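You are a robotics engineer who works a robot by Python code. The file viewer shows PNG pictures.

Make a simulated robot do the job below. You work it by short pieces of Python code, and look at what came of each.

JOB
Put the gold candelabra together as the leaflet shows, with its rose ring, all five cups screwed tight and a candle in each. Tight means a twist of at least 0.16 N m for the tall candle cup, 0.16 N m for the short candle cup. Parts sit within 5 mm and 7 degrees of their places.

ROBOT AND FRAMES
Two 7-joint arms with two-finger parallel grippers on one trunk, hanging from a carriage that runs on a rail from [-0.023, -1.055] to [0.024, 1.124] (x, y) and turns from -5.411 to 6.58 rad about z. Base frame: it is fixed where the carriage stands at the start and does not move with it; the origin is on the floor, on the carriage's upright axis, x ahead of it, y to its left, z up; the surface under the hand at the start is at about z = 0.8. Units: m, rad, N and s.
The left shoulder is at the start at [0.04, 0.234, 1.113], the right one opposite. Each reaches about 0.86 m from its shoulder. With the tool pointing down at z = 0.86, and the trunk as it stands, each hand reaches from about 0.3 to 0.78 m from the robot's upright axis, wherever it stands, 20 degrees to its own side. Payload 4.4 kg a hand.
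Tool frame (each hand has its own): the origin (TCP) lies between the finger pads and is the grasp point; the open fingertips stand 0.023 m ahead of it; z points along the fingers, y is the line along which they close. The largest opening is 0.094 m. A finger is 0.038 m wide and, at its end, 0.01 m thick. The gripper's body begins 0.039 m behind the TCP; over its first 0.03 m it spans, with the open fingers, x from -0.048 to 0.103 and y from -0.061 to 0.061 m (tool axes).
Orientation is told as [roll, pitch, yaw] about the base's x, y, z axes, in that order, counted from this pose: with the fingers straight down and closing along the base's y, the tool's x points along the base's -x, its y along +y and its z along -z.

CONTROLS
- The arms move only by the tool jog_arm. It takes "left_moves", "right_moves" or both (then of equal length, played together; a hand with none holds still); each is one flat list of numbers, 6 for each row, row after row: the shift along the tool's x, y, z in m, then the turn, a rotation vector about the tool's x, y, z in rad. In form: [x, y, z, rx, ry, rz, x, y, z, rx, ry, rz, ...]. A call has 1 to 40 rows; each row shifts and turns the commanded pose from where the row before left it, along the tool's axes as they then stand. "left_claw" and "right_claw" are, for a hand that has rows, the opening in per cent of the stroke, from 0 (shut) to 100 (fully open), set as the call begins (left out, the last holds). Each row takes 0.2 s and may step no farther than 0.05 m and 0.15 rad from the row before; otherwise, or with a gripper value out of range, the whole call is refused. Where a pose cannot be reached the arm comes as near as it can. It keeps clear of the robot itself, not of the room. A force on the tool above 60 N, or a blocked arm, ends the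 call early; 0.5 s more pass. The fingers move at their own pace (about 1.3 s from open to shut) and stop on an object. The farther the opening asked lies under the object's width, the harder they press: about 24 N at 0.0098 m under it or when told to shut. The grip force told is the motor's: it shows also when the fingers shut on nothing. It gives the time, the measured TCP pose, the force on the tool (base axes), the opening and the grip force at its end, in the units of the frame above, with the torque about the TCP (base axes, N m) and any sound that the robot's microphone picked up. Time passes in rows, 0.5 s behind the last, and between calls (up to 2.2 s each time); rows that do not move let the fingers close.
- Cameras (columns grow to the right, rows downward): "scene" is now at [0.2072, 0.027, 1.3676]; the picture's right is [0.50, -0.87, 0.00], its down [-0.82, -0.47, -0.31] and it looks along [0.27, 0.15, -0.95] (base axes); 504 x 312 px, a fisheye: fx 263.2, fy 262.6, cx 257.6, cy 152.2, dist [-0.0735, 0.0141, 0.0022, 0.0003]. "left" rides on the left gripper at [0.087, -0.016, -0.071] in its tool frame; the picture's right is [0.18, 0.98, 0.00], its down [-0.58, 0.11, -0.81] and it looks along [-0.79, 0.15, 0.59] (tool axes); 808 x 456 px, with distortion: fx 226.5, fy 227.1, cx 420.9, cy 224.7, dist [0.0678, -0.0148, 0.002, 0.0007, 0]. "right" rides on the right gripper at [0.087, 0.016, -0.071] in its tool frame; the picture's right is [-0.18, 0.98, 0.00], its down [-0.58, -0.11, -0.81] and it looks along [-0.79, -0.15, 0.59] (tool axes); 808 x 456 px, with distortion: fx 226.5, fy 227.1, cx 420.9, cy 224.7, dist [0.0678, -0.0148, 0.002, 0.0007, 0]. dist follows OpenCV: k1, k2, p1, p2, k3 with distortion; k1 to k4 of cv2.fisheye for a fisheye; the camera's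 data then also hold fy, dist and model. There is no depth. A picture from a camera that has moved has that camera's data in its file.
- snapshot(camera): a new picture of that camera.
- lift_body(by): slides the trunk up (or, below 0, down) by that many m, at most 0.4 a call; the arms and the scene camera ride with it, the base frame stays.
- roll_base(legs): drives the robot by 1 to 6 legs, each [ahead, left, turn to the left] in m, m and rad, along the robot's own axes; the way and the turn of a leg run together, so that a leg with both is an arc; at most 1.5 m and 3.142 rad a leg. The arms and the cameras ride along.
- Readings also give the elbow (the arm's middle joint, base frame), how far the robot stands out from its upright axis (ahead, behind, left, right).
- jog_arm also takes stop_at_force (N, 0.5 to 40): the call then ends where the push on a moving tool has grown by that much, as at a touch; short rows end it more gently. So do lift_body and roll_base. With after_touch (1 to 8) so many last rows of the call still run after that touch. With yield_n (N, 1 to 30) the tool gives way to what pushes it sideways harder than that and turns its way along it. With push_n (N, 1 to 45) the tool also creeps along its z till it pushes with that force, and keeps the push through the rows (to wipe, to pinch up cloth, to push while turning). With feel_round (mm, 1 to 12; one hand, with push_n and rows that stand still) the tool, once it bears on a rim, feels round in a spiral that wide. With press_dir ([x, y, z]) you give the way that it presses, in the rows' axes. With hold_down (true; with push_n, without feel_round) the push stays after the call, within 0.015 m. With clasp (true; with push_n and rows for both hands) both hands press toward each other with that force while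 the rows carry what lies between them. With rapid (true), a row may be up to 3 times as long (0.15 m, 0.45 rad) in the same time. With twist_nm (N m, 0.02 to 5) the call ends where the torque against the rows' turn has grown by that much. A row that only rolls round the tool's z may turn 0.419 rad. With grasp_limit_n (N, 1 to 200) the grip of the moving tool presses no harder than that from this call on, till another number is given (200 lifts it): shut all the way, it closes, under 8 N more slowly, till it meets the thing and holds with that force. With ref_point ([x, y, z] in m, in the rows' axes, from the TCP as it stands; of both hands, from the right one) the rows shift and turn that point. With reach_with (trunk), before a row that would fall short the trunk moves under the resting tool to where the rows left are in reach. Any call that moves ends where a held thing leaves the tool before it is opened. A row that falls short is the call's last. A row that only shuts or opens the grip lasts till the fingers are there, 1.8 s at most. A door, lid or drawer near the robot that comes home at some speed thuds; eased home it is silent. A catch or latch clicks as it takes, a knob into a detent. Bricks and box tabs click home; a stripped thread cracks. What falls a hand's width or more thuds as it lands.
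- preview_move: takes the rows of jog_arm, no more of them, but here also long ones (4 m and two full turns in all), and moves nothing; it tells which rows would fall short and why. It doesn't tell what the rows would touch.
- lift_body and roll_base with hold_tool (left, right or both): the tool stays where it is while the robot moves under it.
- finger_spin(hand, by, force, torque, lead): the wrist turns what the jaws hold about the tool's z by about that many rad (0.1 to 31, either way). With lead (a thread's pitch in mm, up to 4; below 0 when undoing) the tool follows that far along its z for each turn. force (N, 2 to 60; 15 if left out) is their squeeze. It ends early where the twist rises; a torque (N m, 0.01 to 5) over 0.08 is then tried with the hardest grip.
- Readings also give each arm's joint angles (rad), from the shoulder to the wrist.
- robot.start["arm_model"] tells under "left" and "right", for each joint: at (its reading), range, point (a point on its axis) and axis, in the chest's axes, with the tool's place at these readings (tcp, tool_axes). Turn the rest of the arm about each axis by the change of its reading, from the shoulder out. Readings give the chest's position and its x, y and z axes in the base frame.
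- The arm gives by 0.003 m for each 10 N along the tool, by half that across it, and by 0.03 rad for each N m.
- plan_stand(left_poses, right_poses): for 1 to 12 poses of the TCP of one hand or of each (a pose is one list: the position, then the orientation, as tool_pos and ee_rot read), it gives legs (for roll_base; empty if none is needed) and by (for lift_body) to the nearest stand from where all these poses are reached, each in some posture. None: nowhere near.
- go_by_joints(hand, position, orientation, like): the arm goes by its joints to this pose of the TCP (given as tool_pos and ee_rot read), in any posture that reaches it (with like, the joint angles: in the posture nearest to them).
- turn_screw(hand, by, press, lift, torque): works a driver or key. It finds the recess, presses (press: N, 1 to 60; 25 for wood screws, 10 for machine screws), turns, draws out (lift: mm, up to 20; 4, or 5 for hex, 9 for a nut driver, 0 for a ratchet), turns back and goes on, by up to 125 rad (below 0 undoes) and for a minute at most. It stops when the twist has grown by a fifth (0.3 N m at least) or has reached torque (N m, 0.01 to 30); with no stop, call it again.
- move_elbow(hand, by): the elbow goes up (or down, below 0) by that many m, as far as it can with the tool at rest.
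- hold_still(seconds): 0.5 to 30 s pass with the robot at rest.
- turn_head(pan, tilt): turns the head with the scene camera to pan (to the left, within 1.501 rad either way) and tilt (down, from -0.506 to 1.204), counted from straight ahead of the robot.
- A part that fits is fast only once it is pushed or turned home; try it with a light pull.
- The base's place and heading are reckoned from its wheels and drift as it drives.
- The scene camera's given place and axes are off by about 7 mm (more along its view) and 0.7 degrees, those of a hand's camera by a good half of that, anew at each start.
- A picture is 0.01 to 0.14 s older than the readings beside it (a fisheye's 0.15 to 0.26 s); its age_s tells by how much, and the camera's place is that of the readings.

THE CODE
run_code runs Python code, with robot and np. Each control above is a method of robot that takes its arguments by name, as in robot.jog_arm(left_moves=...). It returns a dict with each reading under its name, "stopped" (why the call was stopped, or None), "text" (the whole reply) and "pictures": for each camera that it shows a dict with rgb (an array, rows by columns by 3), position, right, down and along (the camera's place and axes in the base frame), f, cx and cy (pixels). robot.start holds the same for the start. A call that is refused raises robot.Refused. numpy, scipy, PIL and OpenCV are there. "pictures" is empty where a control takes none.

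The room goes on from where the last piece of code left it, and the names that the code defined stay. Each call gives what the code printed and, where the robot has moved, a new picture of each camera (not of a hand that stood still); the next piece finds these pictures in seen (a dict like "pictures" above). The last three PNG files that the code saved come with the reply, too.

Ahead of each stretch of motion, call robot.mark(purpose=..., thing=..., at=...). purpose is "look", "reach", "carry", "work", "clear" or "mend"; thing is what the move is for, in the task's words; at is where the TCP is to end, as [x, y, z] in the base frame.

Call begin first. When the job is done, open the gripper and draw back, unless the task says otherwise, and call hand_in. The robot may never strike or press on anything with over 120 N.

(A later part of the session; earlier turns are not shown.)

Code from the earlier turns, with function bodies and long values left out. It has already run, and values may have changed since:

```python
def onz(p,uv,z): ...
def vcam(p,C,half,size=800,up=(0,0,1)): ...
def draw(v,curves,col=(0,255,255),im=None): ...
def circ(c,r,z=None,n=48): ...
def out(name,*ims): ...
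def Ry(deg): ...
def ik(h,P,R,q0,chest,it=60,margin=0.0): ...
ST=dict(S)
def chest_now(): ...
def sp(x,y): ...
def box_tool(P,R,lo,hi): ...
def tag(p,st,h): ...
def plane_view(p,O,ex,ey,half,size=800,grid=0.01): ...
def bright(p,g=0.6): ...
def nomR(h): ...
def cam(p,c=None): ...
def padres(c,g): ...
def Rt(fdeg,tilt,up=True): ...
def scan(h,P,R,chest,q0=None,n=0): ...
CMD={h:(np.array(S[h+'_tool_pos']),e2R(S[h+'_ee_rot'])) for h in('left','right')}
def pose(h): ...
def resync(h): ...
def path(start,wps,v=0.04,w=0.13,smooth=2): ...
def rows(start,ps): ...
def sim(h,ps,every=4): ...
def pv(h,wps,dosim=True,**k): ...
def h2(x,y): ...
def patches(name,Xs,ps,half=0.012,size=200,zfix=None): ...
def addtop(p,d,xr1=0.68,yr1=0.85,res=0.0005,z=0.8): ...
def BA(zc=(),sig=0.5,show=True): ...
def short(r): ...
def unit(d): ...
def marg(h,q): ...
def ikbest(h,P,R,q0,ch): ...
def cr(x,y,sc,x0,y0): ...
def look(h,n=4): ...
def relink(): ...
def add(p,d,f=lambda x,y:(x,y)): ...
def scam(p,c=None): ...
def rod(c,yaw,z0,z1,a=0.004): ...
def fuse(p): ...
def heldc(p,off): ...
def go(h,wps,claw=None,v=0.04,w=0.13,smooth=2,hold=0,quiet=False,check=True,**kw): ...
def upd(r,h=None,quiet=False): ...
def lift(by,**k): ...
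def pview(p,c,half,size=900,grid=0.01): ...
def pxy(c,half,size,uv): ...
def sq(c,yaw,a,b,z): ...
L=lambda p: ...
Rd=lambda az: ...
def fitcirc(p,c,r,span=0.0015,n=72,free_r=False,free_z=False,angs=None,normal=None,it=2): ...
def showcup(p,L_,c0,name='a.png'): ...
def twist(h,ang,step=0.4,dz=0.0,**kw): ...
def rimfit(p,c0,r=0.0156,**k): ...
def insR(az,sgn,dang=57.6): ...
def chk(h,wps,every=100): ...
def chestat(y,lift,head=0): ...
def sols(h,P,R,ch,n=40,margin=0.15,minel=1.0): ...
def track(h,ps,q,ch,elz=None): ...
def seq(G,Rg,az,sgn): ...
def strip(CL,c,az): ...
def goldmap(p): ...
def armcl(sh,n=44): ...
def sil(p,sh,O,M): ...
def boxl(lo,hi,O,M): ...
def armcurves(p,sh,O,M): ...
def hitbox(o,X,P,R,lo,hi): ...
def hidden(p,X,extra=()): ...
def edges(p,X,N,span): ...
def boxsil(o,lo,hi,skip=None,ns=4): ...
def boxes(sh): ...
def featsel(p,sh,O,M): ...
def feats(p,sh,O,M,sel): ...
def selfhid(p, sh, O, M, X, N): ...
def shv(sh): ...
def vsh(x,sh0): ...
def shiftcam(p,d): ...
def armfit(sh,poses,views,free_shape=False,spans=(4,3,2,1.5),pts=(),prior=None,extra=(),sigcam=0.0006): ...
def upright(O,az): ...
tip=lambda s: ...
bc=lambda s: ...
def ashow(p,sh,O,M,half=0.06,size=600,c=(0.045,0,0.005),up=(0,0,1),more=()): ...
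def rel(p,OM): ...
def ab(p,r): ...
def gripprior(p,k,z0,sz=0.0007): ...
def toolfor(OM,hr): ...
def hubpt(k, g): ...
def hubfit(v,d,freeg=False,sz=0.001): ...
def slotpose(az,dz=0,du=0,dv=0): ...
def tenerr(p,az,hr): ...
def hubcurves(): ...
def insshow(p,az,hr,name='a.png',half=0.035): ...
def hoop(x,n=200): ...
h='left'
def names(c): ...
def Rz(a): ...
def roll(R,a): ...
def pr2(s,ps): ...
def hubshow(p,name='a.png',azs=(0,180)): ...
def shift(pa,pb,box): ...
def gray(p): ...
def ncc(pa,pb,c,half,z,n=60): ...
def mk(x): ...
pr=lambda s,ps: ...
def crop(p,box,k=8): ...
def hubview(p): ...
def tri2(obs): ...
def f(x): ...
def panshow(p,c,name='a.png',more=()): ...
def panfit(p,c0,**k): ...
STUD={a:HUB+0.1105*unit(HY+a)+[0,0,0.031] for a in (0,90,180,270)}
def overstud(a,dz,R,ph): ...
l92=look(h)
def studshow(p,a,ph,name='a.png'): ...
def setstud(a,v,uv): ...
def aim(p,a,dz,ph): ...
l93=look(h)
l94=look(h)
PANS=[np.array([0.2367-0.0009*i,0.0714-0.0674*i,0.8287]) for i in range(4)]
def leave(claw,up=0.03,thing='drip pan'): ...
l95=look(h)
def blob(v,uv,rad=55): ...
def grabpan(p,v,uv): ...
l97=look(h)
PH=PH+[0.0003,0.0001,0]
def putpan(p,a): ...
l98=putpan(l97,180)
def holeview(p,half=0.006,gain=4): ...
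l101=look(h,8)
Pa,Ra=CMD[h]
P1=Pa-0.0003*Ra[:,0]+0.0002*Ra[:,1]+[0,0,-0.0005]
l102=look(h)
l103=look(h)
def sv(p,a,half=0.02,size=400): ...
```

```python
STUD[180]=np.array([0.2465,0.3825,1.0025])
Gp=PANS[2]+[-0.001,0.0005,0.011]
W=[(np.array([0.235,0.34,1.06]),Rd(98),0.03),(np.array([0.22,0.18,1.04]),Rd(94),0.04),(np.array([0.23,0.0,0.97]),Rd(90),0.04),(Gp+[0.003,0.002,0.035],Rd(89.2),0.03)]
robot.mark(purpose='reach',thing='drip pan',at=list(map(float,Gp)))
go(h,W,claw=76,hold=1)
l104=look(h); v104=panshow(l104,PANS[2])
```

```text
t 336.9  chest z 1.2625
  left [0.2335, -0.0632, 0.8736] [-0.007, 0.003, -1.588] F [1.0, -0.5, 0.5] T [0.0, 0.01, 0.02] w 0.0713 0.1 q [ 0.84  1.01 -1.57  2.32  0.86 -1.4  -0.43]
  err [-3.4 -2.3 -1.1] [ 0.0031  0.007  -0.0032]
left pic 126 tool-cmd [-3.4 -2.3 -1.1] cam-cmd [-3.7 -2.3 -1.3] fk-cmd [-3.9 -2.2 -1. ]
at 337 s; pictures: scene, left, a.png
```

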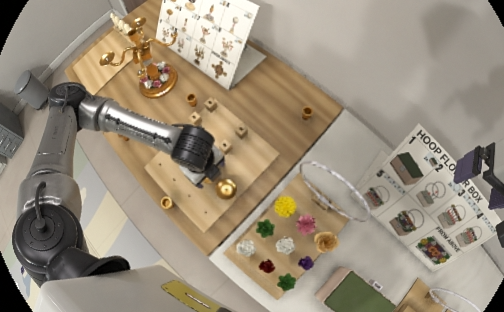

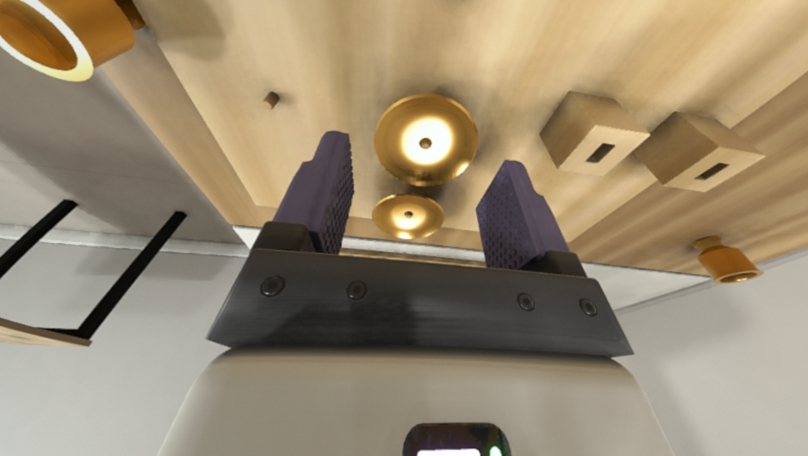

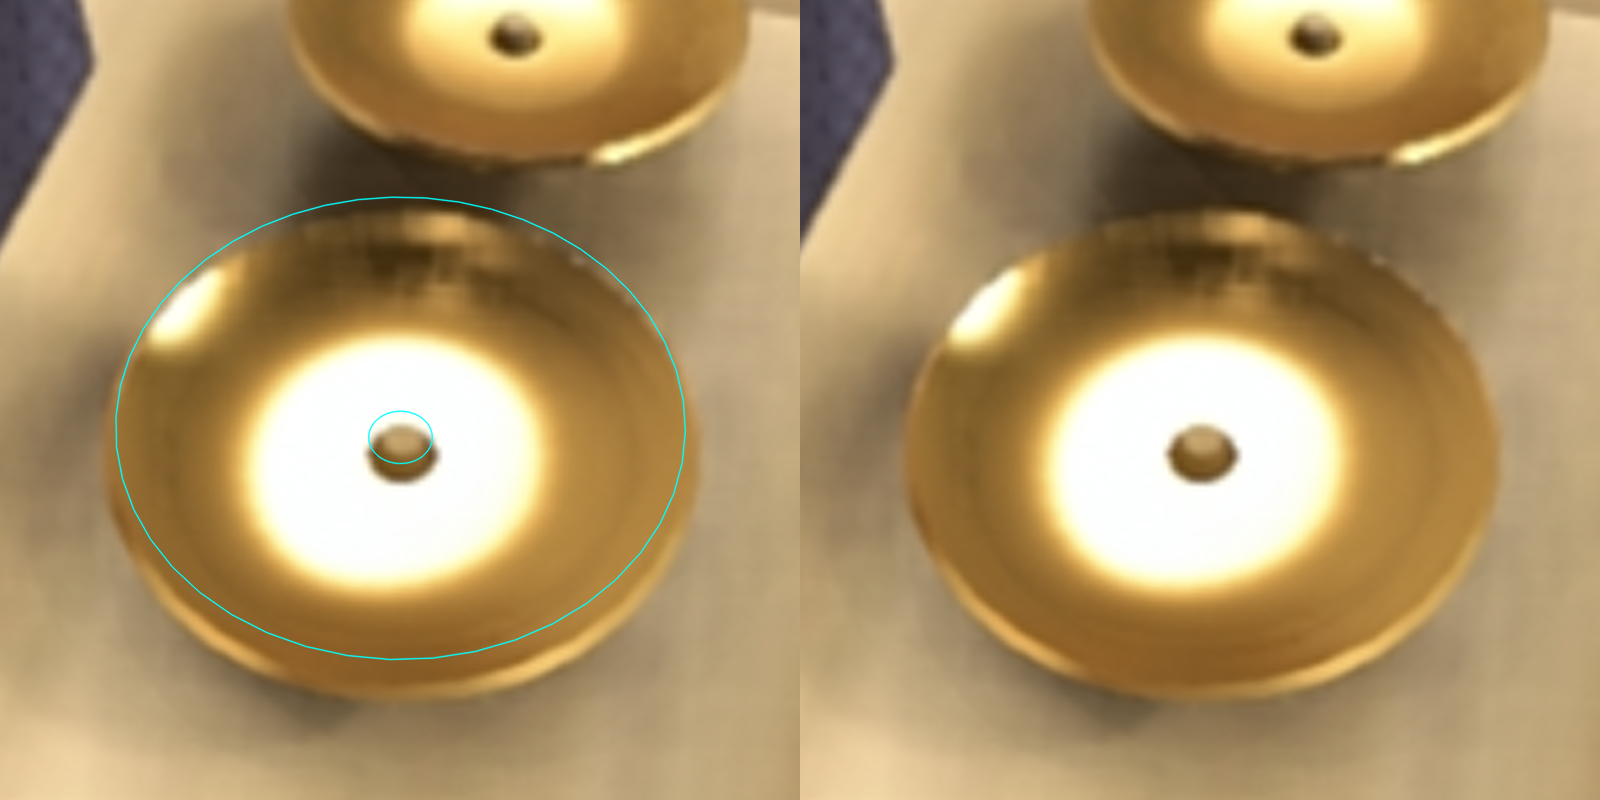

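```python
PH=grabpan(l104,v104,(402,454))
assert 0.052<ST['left_gripper_width']<0.059
Pa,Ra=CMD[h]; Rp=Rd(80); Ph=overstud(0,0.042,Rp,PH)
W=[(Pa+[0,0,0.02],Ra,0.01),(Pa+[0.02,0.03,0.12],Ra,0.035),(np.array([0.37,0.15,1.06]),Rd(84),0.04),(Ph+[-0.012,-0.025,0.02],Rp,0.035),(Ph+[0.001,0.003,0],Rp,0.012)]
robot.mark(purpose='carry',thing='drip pan',at=list(map(float,overstud(0,-0.0103,Rp,PH))))
go(h,W,hold=1)
l105=look(h); va,vb=studshow(l105,0,PH)
out('b.png',sv(l105,90),sv(l105,180),sv(l105,270))
```

```text
pan [ 0.2343 -0.0613  0.8223]
left pic 127 tool-cmd [-2.5 -3.  -1.4] cam-cmd [-3.2 -5.2 -1.1] fk-cmd [-3.6 -4.3 -0.5]
hole in tool [ 2.4 -1.  17.1] [403. 471.] 66.0
t 340.2  chest z 1.2625
  left [0.2348, -0.0618, 0.8404] [-0.007, 0.003, -1.588] F [-0.8, -0.5, 0.3] T [0.03, 0.01, 0.03] w 0.0545 13.1 q [ 0.79  0.99 -1.59  2.24  0.81 -1.34 -0.45]
  err [-2.1 -2.8 -0.5] [ 0.0031  0.007  -0.0032]
t 344.7  chest z 1.2644
  left [0.4367, 0.2683, 1.0639] [-0.002, 0.001, -1.742] F [-0.2, -0.2, -0.2] T [0.0, -0.02, 0.02] w 0.0545 13.2 q [ 1.31  1.09 -1.28  1.32  1.44 -1.6  -1.74]
  err [ 0.4 -3.3  0.1] [0.0013 0.0018 0.0033]
left pic 128 tool-cmd [ 0.4 -3.3  0.1] cam-cmd [-1.2 -2.7 -1.6] fk-cmd [-0.1 -3.5 -1.5]
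hole - stud mm [ 0.6  0.  41.2]
at 345 s; pictures: scene, left, a.png, b.png
```

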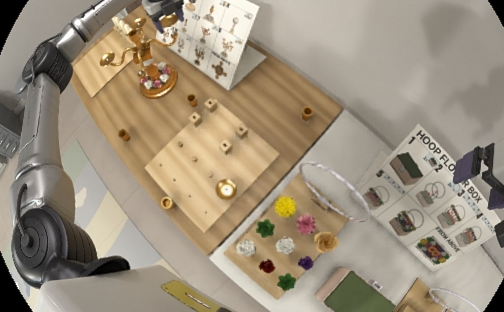

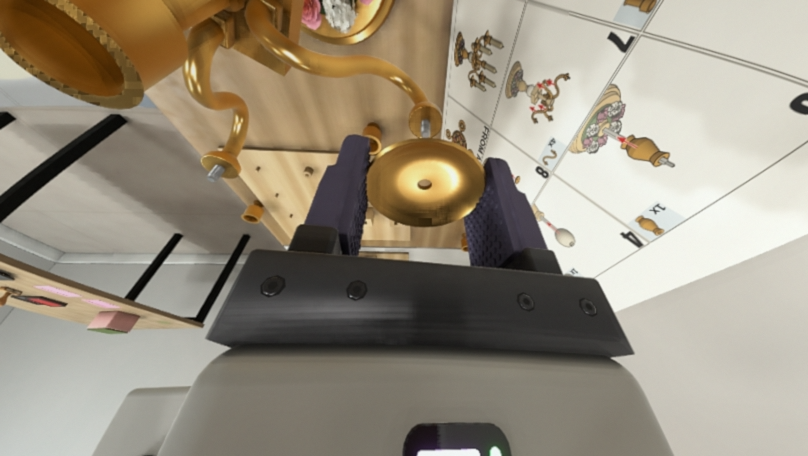

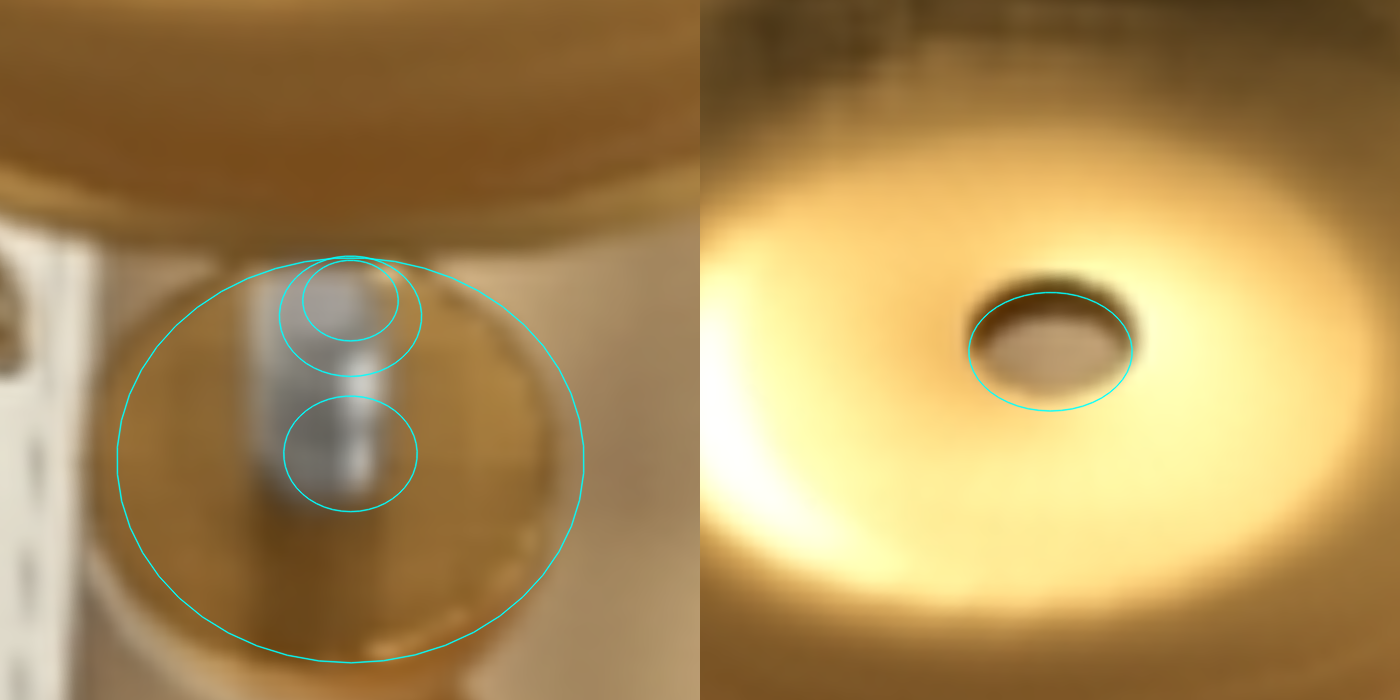

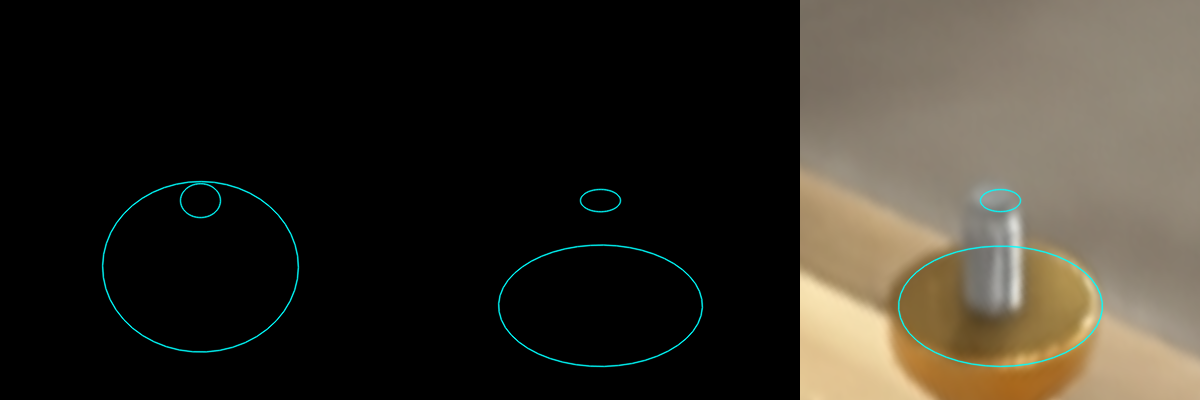

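```python
hc=heldc(l105,PH); PH=l105['R'].T@(onz(vb,np.array([[352,336.]]),hc[2])[0]-l105['P']); print(PH*1000)
STUD[0][2]=1.0042
setstud(0,va,(317,452))
def hover(p,a,dz=0.0042):
    Pc_,Rc=aim(p,a,dz,PH)
    go(h,[(Pc_+[0,0,0.012],Rc,0.012),(Pc_,Rc,0.005)],hold=1)
    q=look(h,8); studshow(q,a,PH); out('b.png',holeview(q,gain=1.5)); return q
l106=hover(l105,0)
```

```text
[ 1.5428  0.3898 17.0575]
stud 0 [0.4375 0.2706 1.0042] moved [ 1.5 -0.3  0. ]
t 346.4  chest z 1.2644
  left [0.4352, 0.2704, 1.0259] [-0.002, 0.001, -1.742] F [-0.3, 0.1, 0.5] T [0.02, -0.01, -0.02] w 0.0545 13.7 q [ 1.24  1.08 -1.29  1.3   1.42 -1.53 -1.74]
  err [-2.1 -1.7 -0.3] [0.0013 0.0018 0.0033]
left pic 129 tool-cmd [-2.1 -1.7 -0.3] cam-cmd [-1.  -2.6  0. ] fk-cmd [-1.1 -2.7 -0.3]
hole - stud mm [-1.2  0.9  4.8]
at 346 s; pictures: scene, left, a.png, b.png
```

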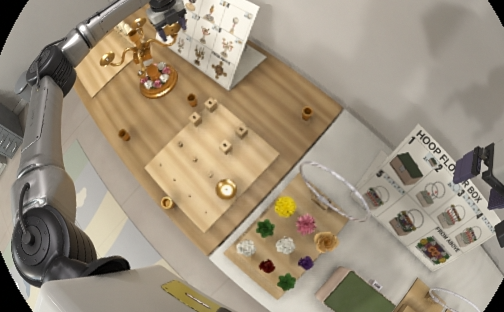

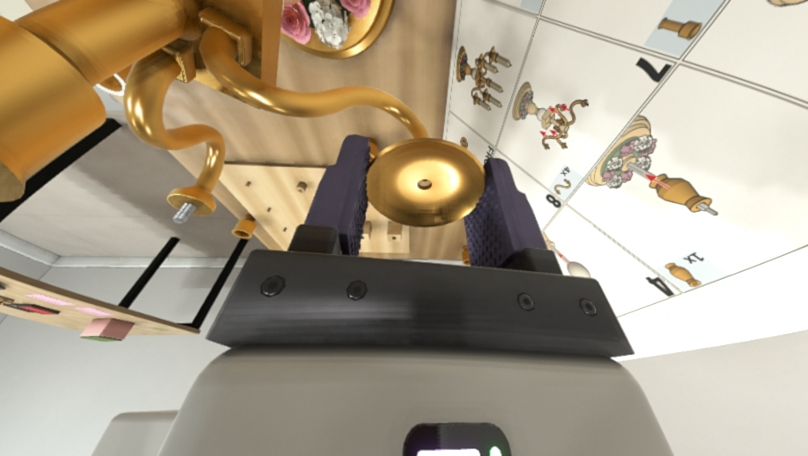

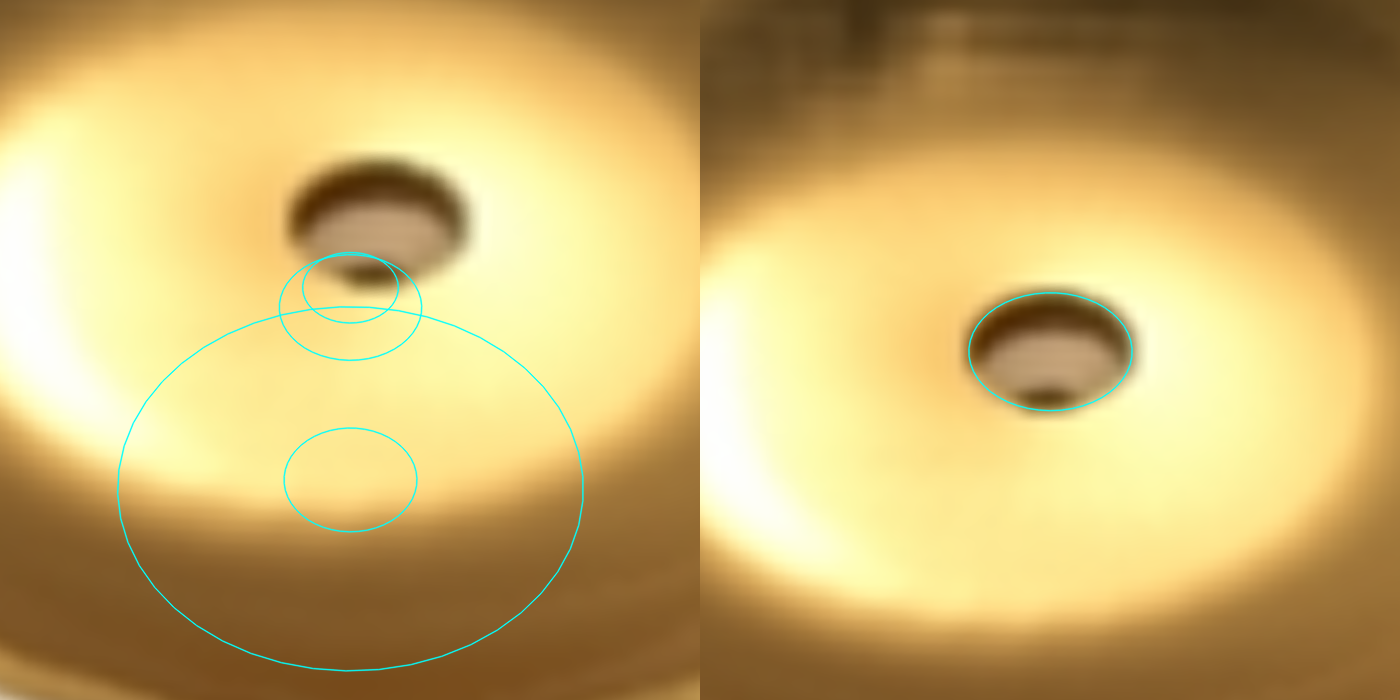

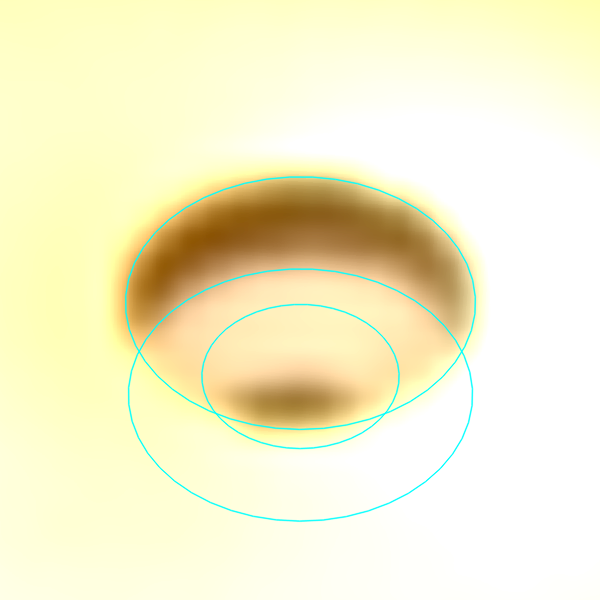

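```python
Pa,Ra=CMD[h]
P1=Pa+0.0002*Ra[:,1]-0.0002*Ra[:,0]+[0,0,-0.0015]
r=go(h,[(P1,Ra,0.002),(P1+[0,0,-0.0152],Ra,0.0022)],smooth=0,stop_at_force=3)
l107=look(h); studshow(l107,0,PH)
```

```text
t 348.5  chest z 1.2644
  left [0.437, 0.2684, 1.0105] [-0.002, 0.001, -1.742] F [0.7, -0.2, 0.7] T [-0.01, -0.03, -0.01] w 0.0545 13.4 q [ 1.22  1.06 -1.29  1.28  1.42 -1.5  -1.75]
  err [-0.4 -3.4  1. ] [0.0013 0.0018 0.0033]
left pic 130 tool-cmd [-0.4 -3.4  1. ] cam-cmd [-0.5 -2.4  0.1] fk-cmd [ 0.4 -3.2 -0.4]
hole - stud mm [  0.1  -0.2 -11.2]
at 349 s; pictures: scene, left, a.png
```

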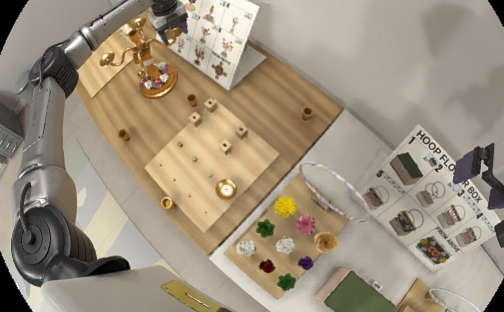

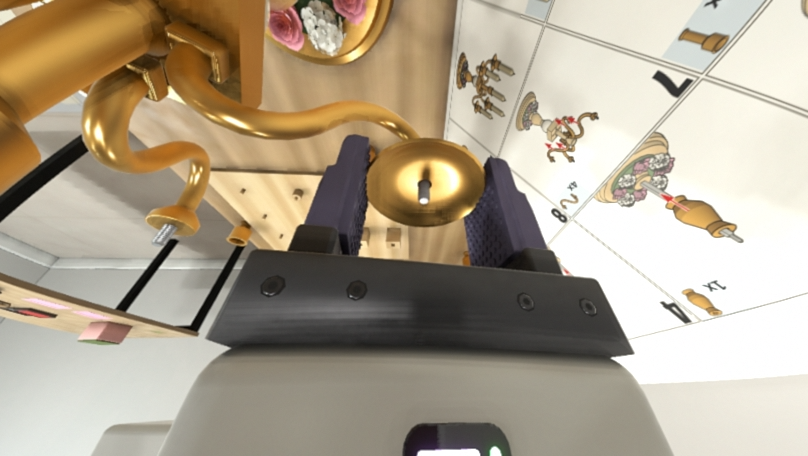

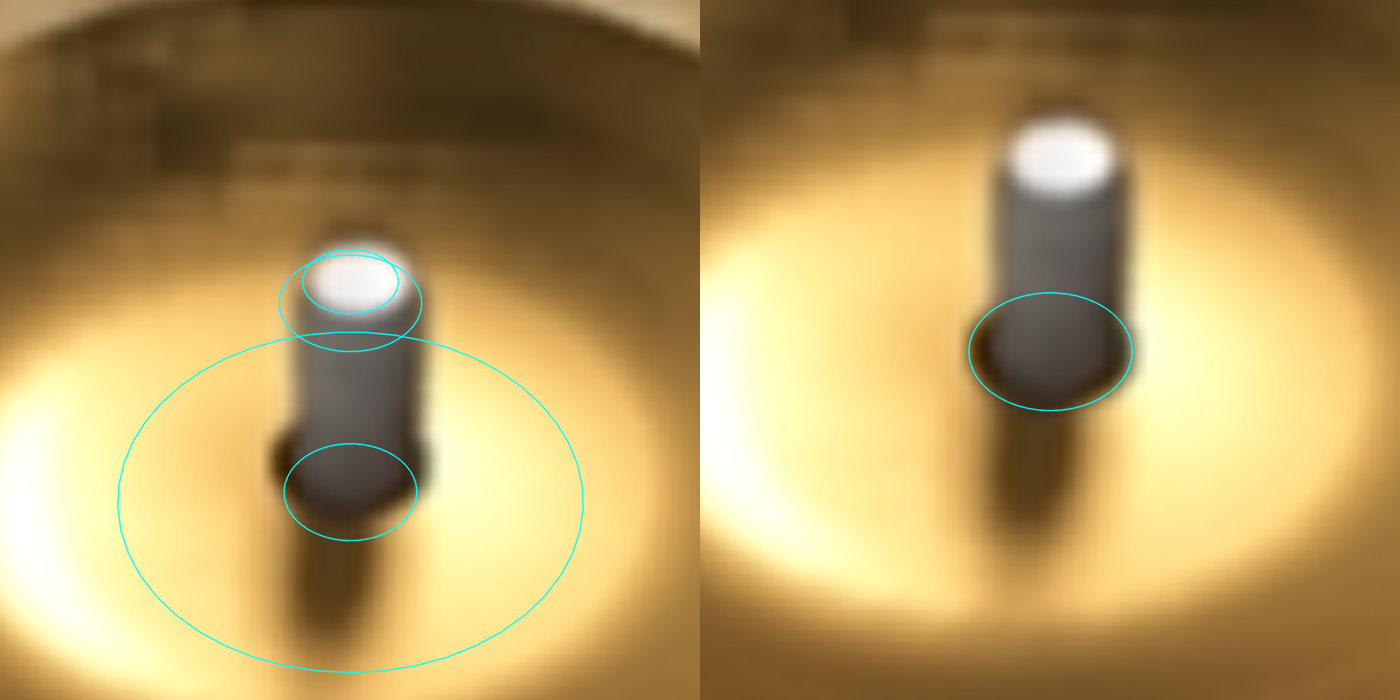

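```python
leave(74)
l108=look(h)
PANS[3]=PANS[3]+[-0.0008,0.0015,0]
Gp=PANS[3]+[0,0,0.011]
W=[(np.array([0.42,0.22,1.055]),Rd(81),0.03),(np.array([0.33,0.04,1.02]),Rd(85),0.04),(np.array([0.255,-0.10,0.94]),Rd(88),0.04),(Gp+[0.003,0.003,0.036],Rd(89.2),0.03)]
robot.mark(purpose='reach',thing='drip pan',at=list(map(float,Gp)))
go(h,W,claw=76,hold=1)
l109=look(h); v109=panshow(l109,PANS[3])
out('b.png',*[sv(p,270) for p in (l105,l106,l107,l108)])
```

```text
t 350.4  chest z 1.2644
  left [0.4374, 0.2689, 1.0388] [-0.001, 0.001, -1.742] F [0.1, -0.3, -1.2] T [-0.02, 0.0, -0.02] w 0.0694 0.1 q [ 1.26  1.08 -1.27  1.31  1.42 -1.56 -1.74]
  err [-0.  -2.9 -0.7] [0.0012 0.0008 0.0033]
left pic 131 tool-cmd [-0.  -2.9 -0.7] cam-cmd [-0.8 -2.5 -1.2] fk-cmd [-0.1 -3.4 -1.5]
t 354.0  chest z 1.2641
  left [0.2357, -0.1268, 0.8745] [-0.005, 0.004, -1.589] F [-0.3, 0.0, 0.2] T [0.03, 0.02, 0.0] w 0.0716 0.0 q [ 0.84  0.82 -1.6   2.32  0.83 -1.51 -0.26]
  err [-0.5 -0.5 -1.2] [ 0.0041  0.0049 -0.0042]
left pic 132 tool-cmd [-0.5 -0.5 -1.2] cam-cmd [-0.8 -1.5 -1.7] fk-cmd [-0.7 -2.9 -1.3]
at 354 s; pictures: scene, left, a.png, b.png
```

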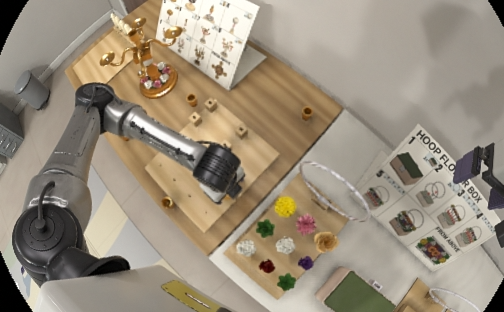

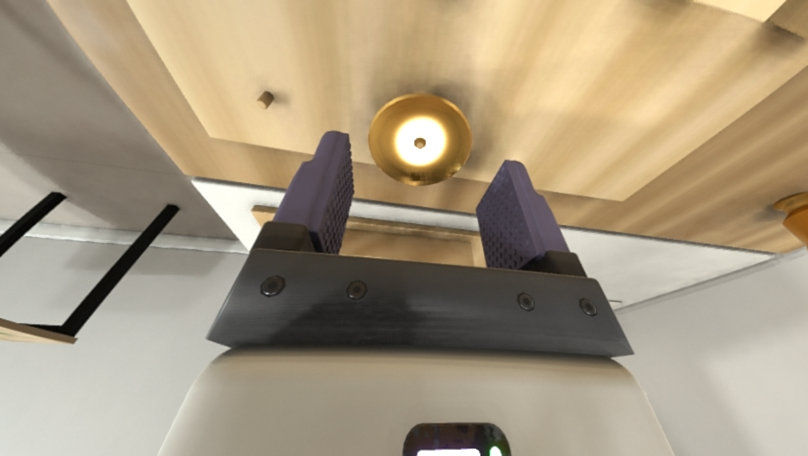

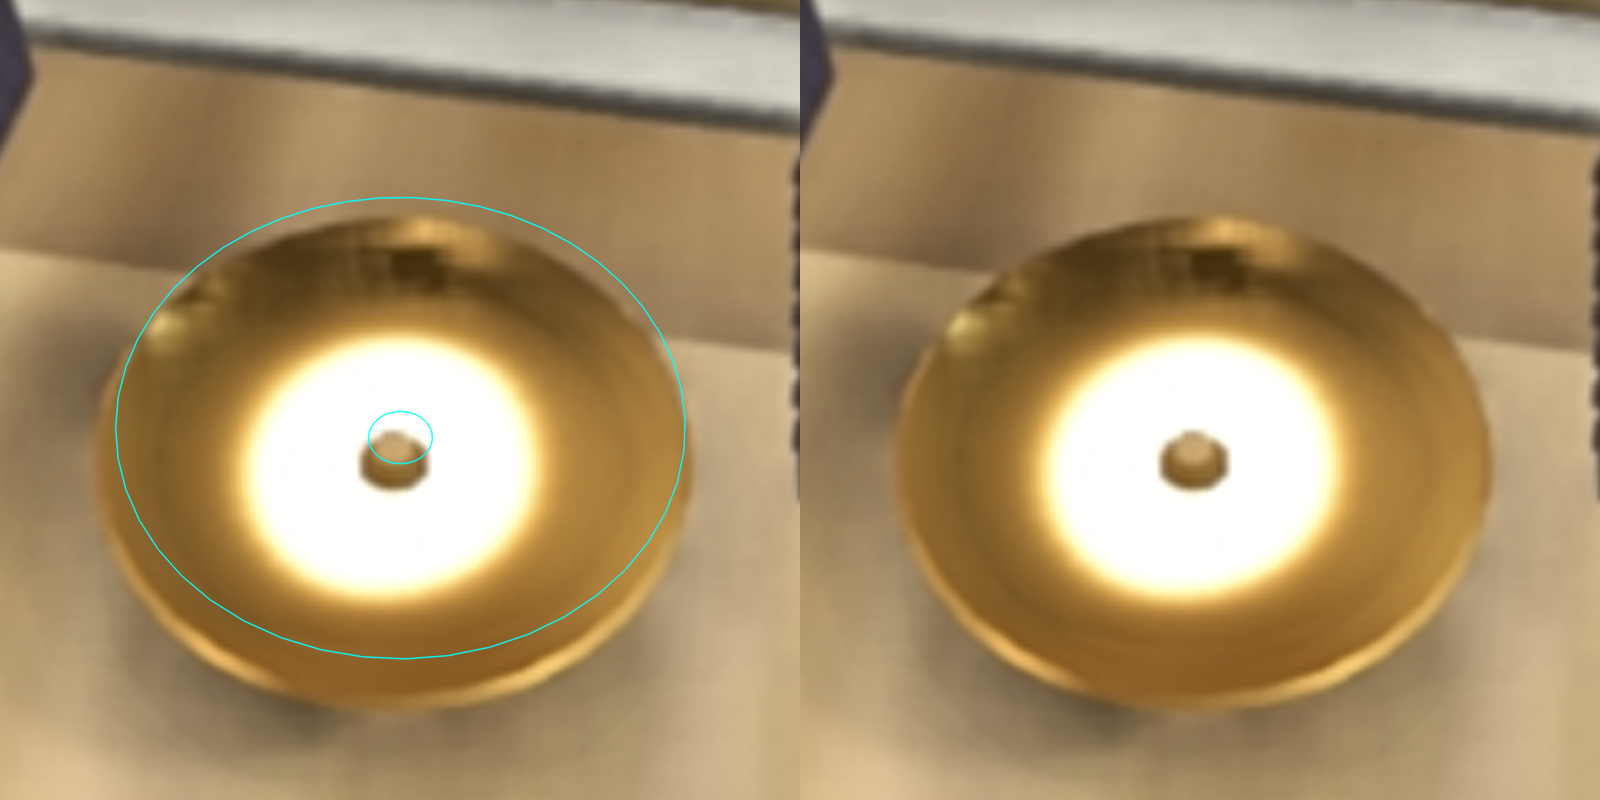

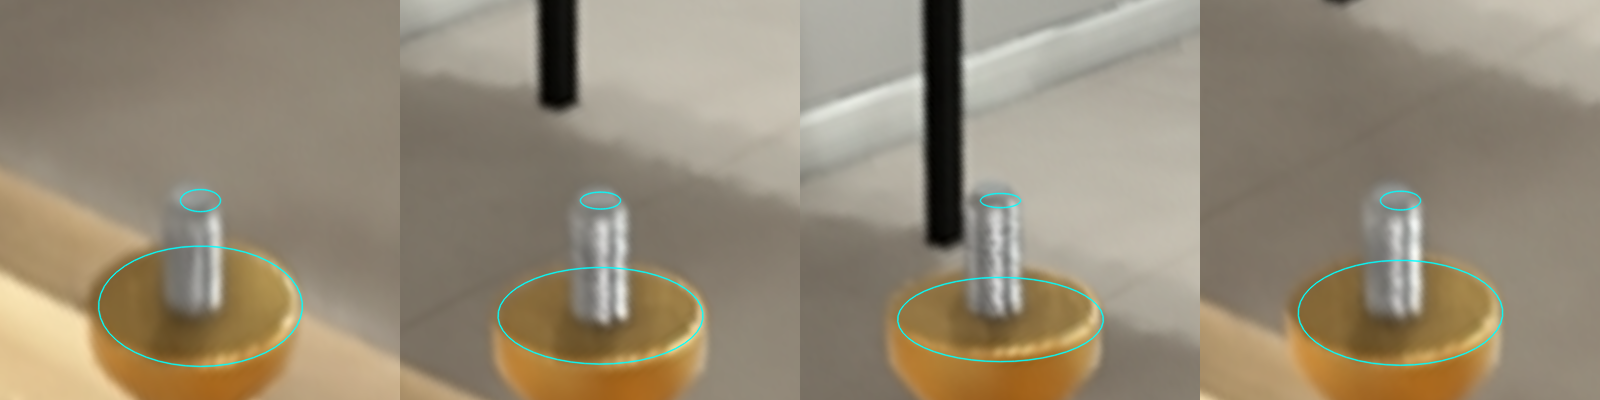

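```python
PH=grabpan(l109,v109,(394,463))
assert 0.052<ST['left_gripper_width']<0.059
STUD[270]=STUD[270]+[0.0003,-0.0004,0.0005]
Pa,Ra=CMD[h]; Rp=Rd(118); Ph=overstud(270,0.043,Rp,PH)
W=[(Pa+[0,0,0.02],Ra,0.01),(Pa+[0.005,0.04,0.12],Ra,0.035),(np.array([0.26,0.08,1.06]),Rd(105),0.04),(Ph+[-0.004,-0.03,0.02],Rp,0.035),(Ph+[0.001,0.003,0],Rp,0.012)]
robot.mark(purpose='carry',thing='drip pan',at=list(map(float,overstud(270,-0.0103,Rp,PH))))
go(h,W,hold=1)
l110=look(h); va,vb=studshow(l110,270,PH)
```

```text
pan [ 0.2333 -0.126   0.8223]
left pic 133 tool-cmd [-3.2 -2.1  1.5] cam-cmd [-2.9 -2.4  1.5] fk-cmd [-1.8 -2.8  0.9]
hole in tool [ 0.3  1.6 20.1] [410.5 461. ] 67.0
t 356.6  chest z 1.2641
  left [0.2331, -0.1292, 0.8417] [-0.005, 0.004, -1.589] F [-0.2, -0.5, 0.7] T [0.02, 0.0, -0.02] w 0.0545 13.1 q [ 0.79  0.81 -1.62  2.25  0.76 -1.46 -0.29]
  err [-2.3 -4.2  0.5] [ 0.0041  0.0049 -0.0042]
t 360.8  chest z 1.2641
  left [0.2861, 0.2321, 1.0673] [0.0, 0.002, -1.089] F [1.2, 0.5, -0.6] T [0.0, 0.01, 0.01] w 0.0545 13.5 q [ 1.12  1.5  -1.19  1.91  1.52 -1.51 -0.89]
  err [-0.4 -2.4 -0.8] [ 0.0018  0.0009 -0.0069]
left pic 134 tool-cmd [-0.4 -2.4 -0.8] cam-cmd [ 0.7 -3.8 -0.8] fk-cmd [ 0.7 -3.7 -0.8]
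hole - stud mm [ 1.1 -0.1 42.2]
at 361 s; pictures: scene, left, a.png
```

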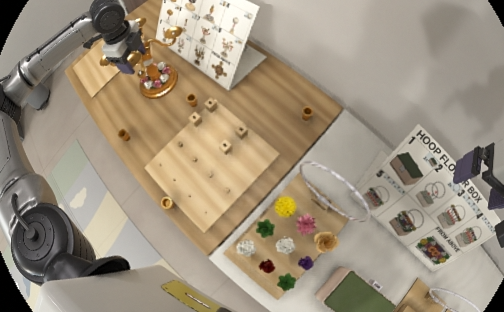

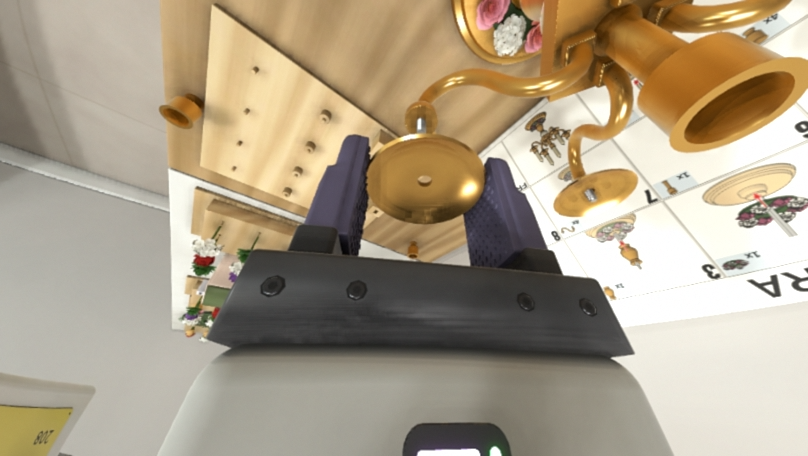

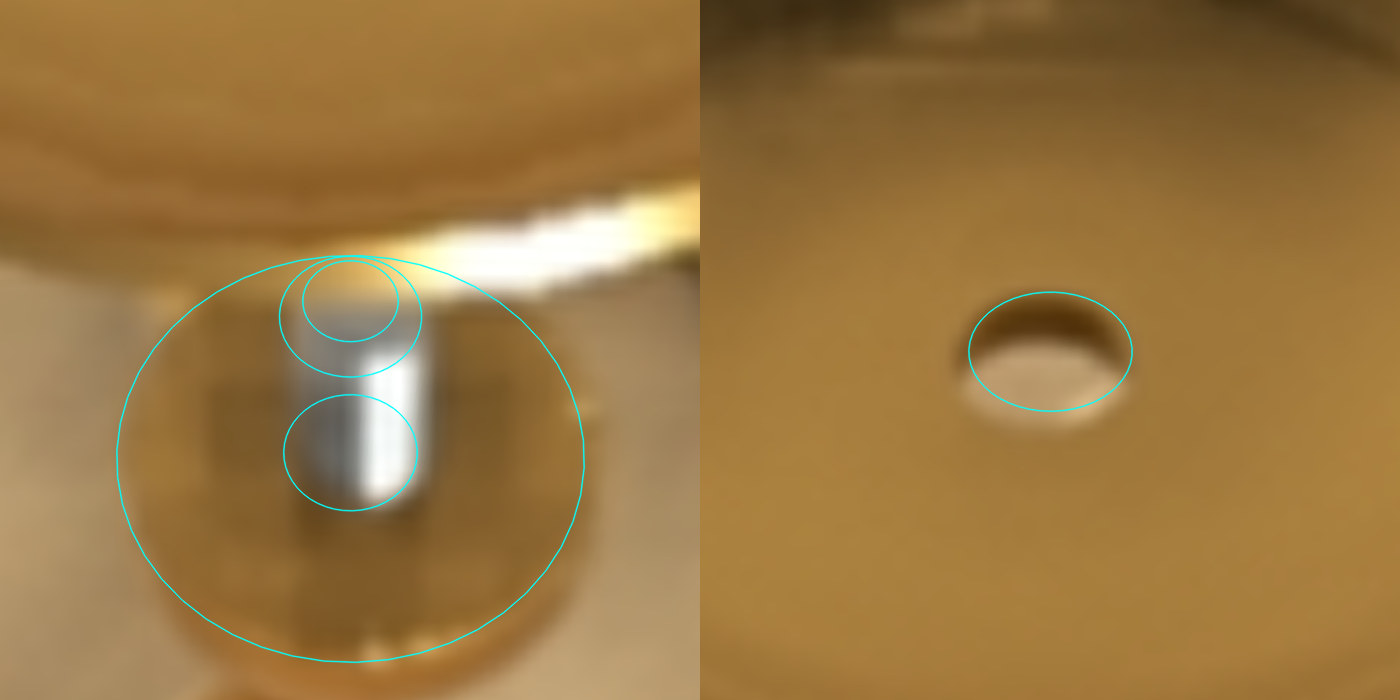

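```python
def rimz(p,ph):
    c=heldc(p,ph)+[0,0,0.0055]
    angs=np.r_[np.arange(-55,56,4),np.arange(125,236,4)]+np.degrees(np.arctan2(p['R'][1,0],p['R'][0,0]))
    c2,rr,e=fitcirc(p,c,0.029,span=0.003,it=3,free_z=True,angs=angs); return np.round(1000*p['R'].T@(c2-p['P']),1),round(e,2)
for p,ph in ((l92,[-0.0005,0.0003,0.0163]),(l97,[-0.0003,0.0004,0.0175]),(l105,[0.0015,0.0004,0.0171]),(l110,PH)):
    print(np.round(np.array(ph)*1000,1),rimz(p,np.array(ph)))
out('a.png',*[crop(p,(355,125,495,240),4) for p in (l92,l97,l105,l110)])
```

```text
[-0.5  0.3 16.3] (array([ 0.9,  0. , 10. ]), np.float64(0.11))
[-0.3  0.4 17.5] (array([ 1.4,  0.2, 10.6]), np.float64(0.07))
[ 1.5  0.4 17.1] (array([ 2.8,  0.2, 10.6]), np.float64(0.09))
[ 0.3  0.3 20.1] (array([ 3.3,  0. , 12.4]), np.float64(0.1))
at 361 s; pictures: none, as the robot has not moved
```

```python
hz=(l110['P']+l110['R']@[0,0,0.0191])[2]
PH=l110['R'].T@(onz(vb,np.array([[344,360.]]),hz)[0]-l110['P']); print(PH*1000)
setstud(270,va,(362,450))
l111=hover(l110,270)
```

```text
[ 1.8335  0.2436 19.1028]
stud 270 [0.2852 0.2316 1.005 ] moved [-0.4 -0.4  0. ]
t 362.5  chest z 1.2641
  left [0.2844, 0.2299, 1.0304] [0.0, 0.002, -1.089] F [0.1, -0.1, -1.0] T [0.02, 0.0, 0.01] w 0.0545 13.3 q [ 1.05  1.49 -1.23  1.9   1.47 -1.42 -0.89]
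  err [-1.3 -3.   1.3] [ 0.0018  0.0009 -0.0069]
left pic 135 tool-cmd [-1.3 -3.   1.3] cam-cmd [ 0.2 -2.3  0.4] fk-cmd [ 0.1 -2.3  0.1]
hole - stud mm [-0.7  0.5  5.8]
at 363 s; pictures: scene, left, a.png, b.png
```

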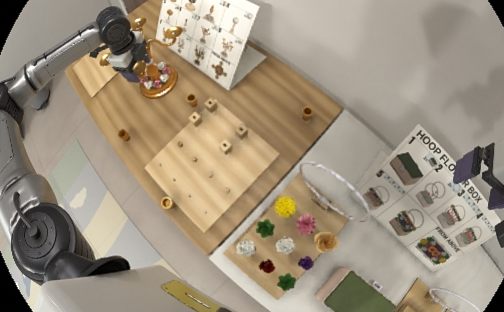

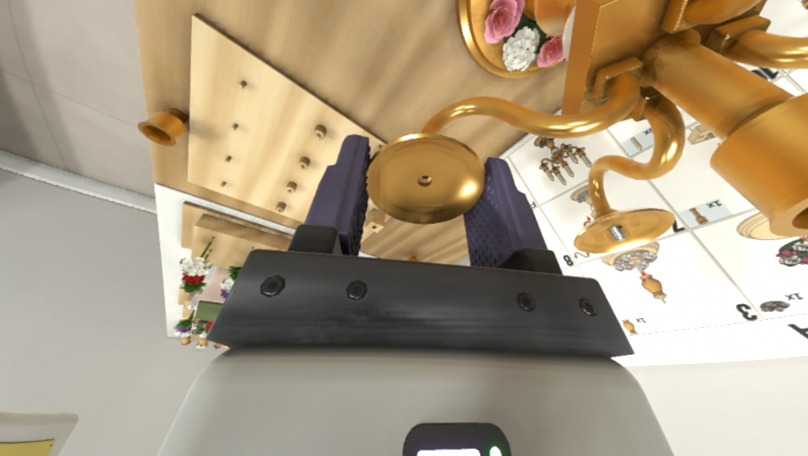

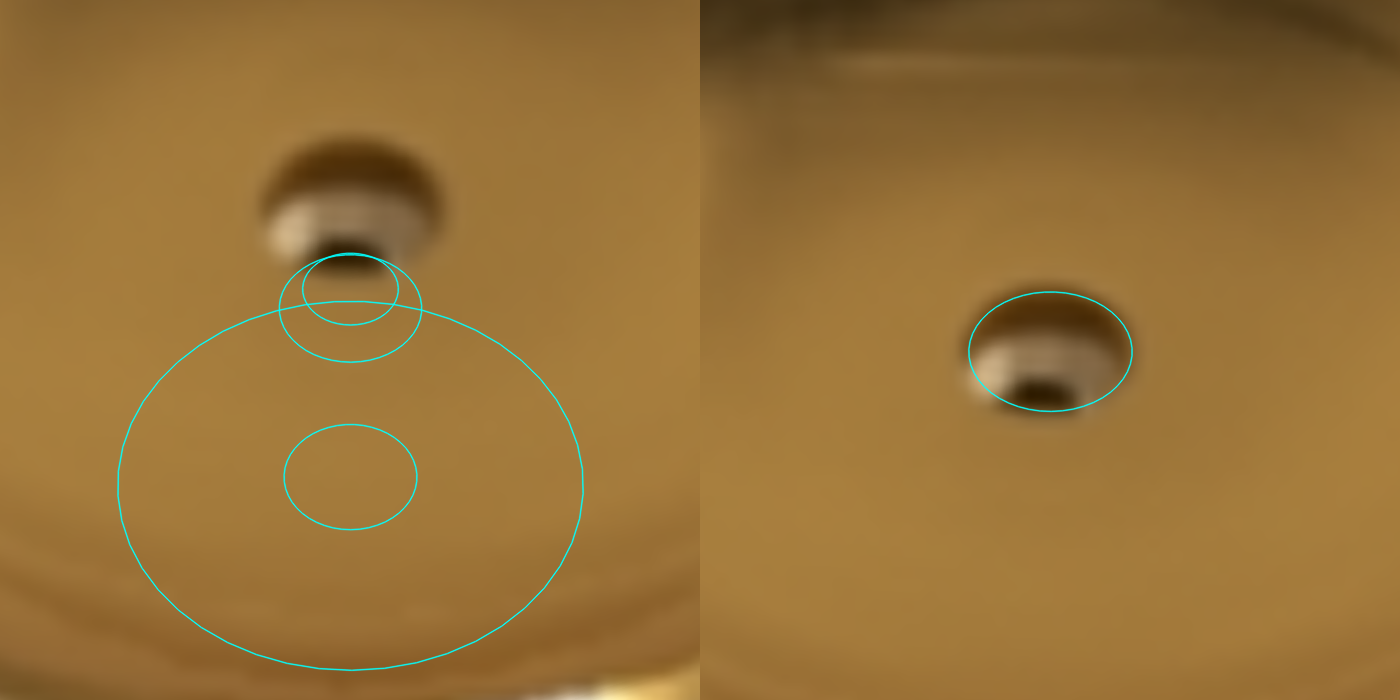

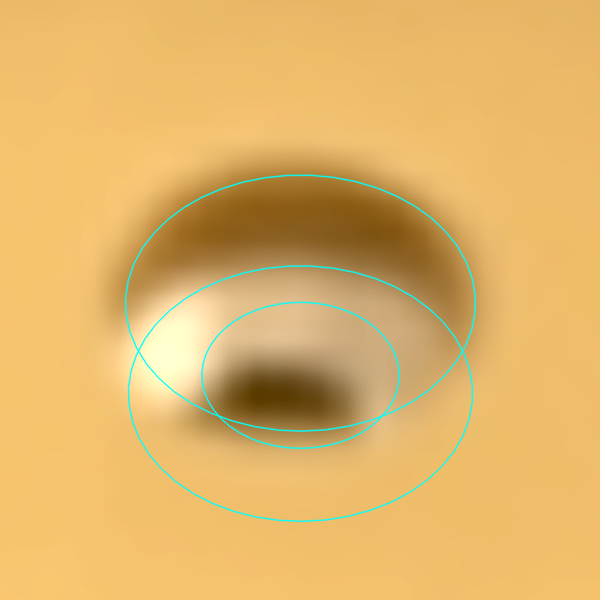

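```python
Pa,Ra=CMD[h]
P1=Pa+0.0003*Ra[:,1]-0.0013*Ra[:,0]+[0,0,-0.0015]
r=go(h,[(P1,Ra,0.001),(P1+[0,0,-0.0155],Ra,0.0022)],smooth=0,stop_at_force=3)
l112=look(h); studshow(l112,270,PH); out('b.png',holeview(l112,gain=2.5))
```

```text
t 364.8  chest z 1.2641
  left [0.2841, 0.2291, 1.0139] [0.0, 0.002, -1.089] F [-0.1, -0.7, -0.9] T [0.0, -0.02, 0.02] w 0.0545 12.7 q [ 1.02  1.48 -1.24  1.89  1.45 -1.38 -0.88]
  err [-2.5 -2.8  1.8] [ 0.0018  0.0009 -0.0069]
left pic 136 tool-cmd [-2.5 -2.8  1.8] cam-cmd [-2.1 -4.4  1. ] fk-cmd [-1.1 -3.2  0.7]
hole - stud mm [ -1.5  -1.5 -10.6]
at 365 s; pictures: scene, left, a.png, b.png
```

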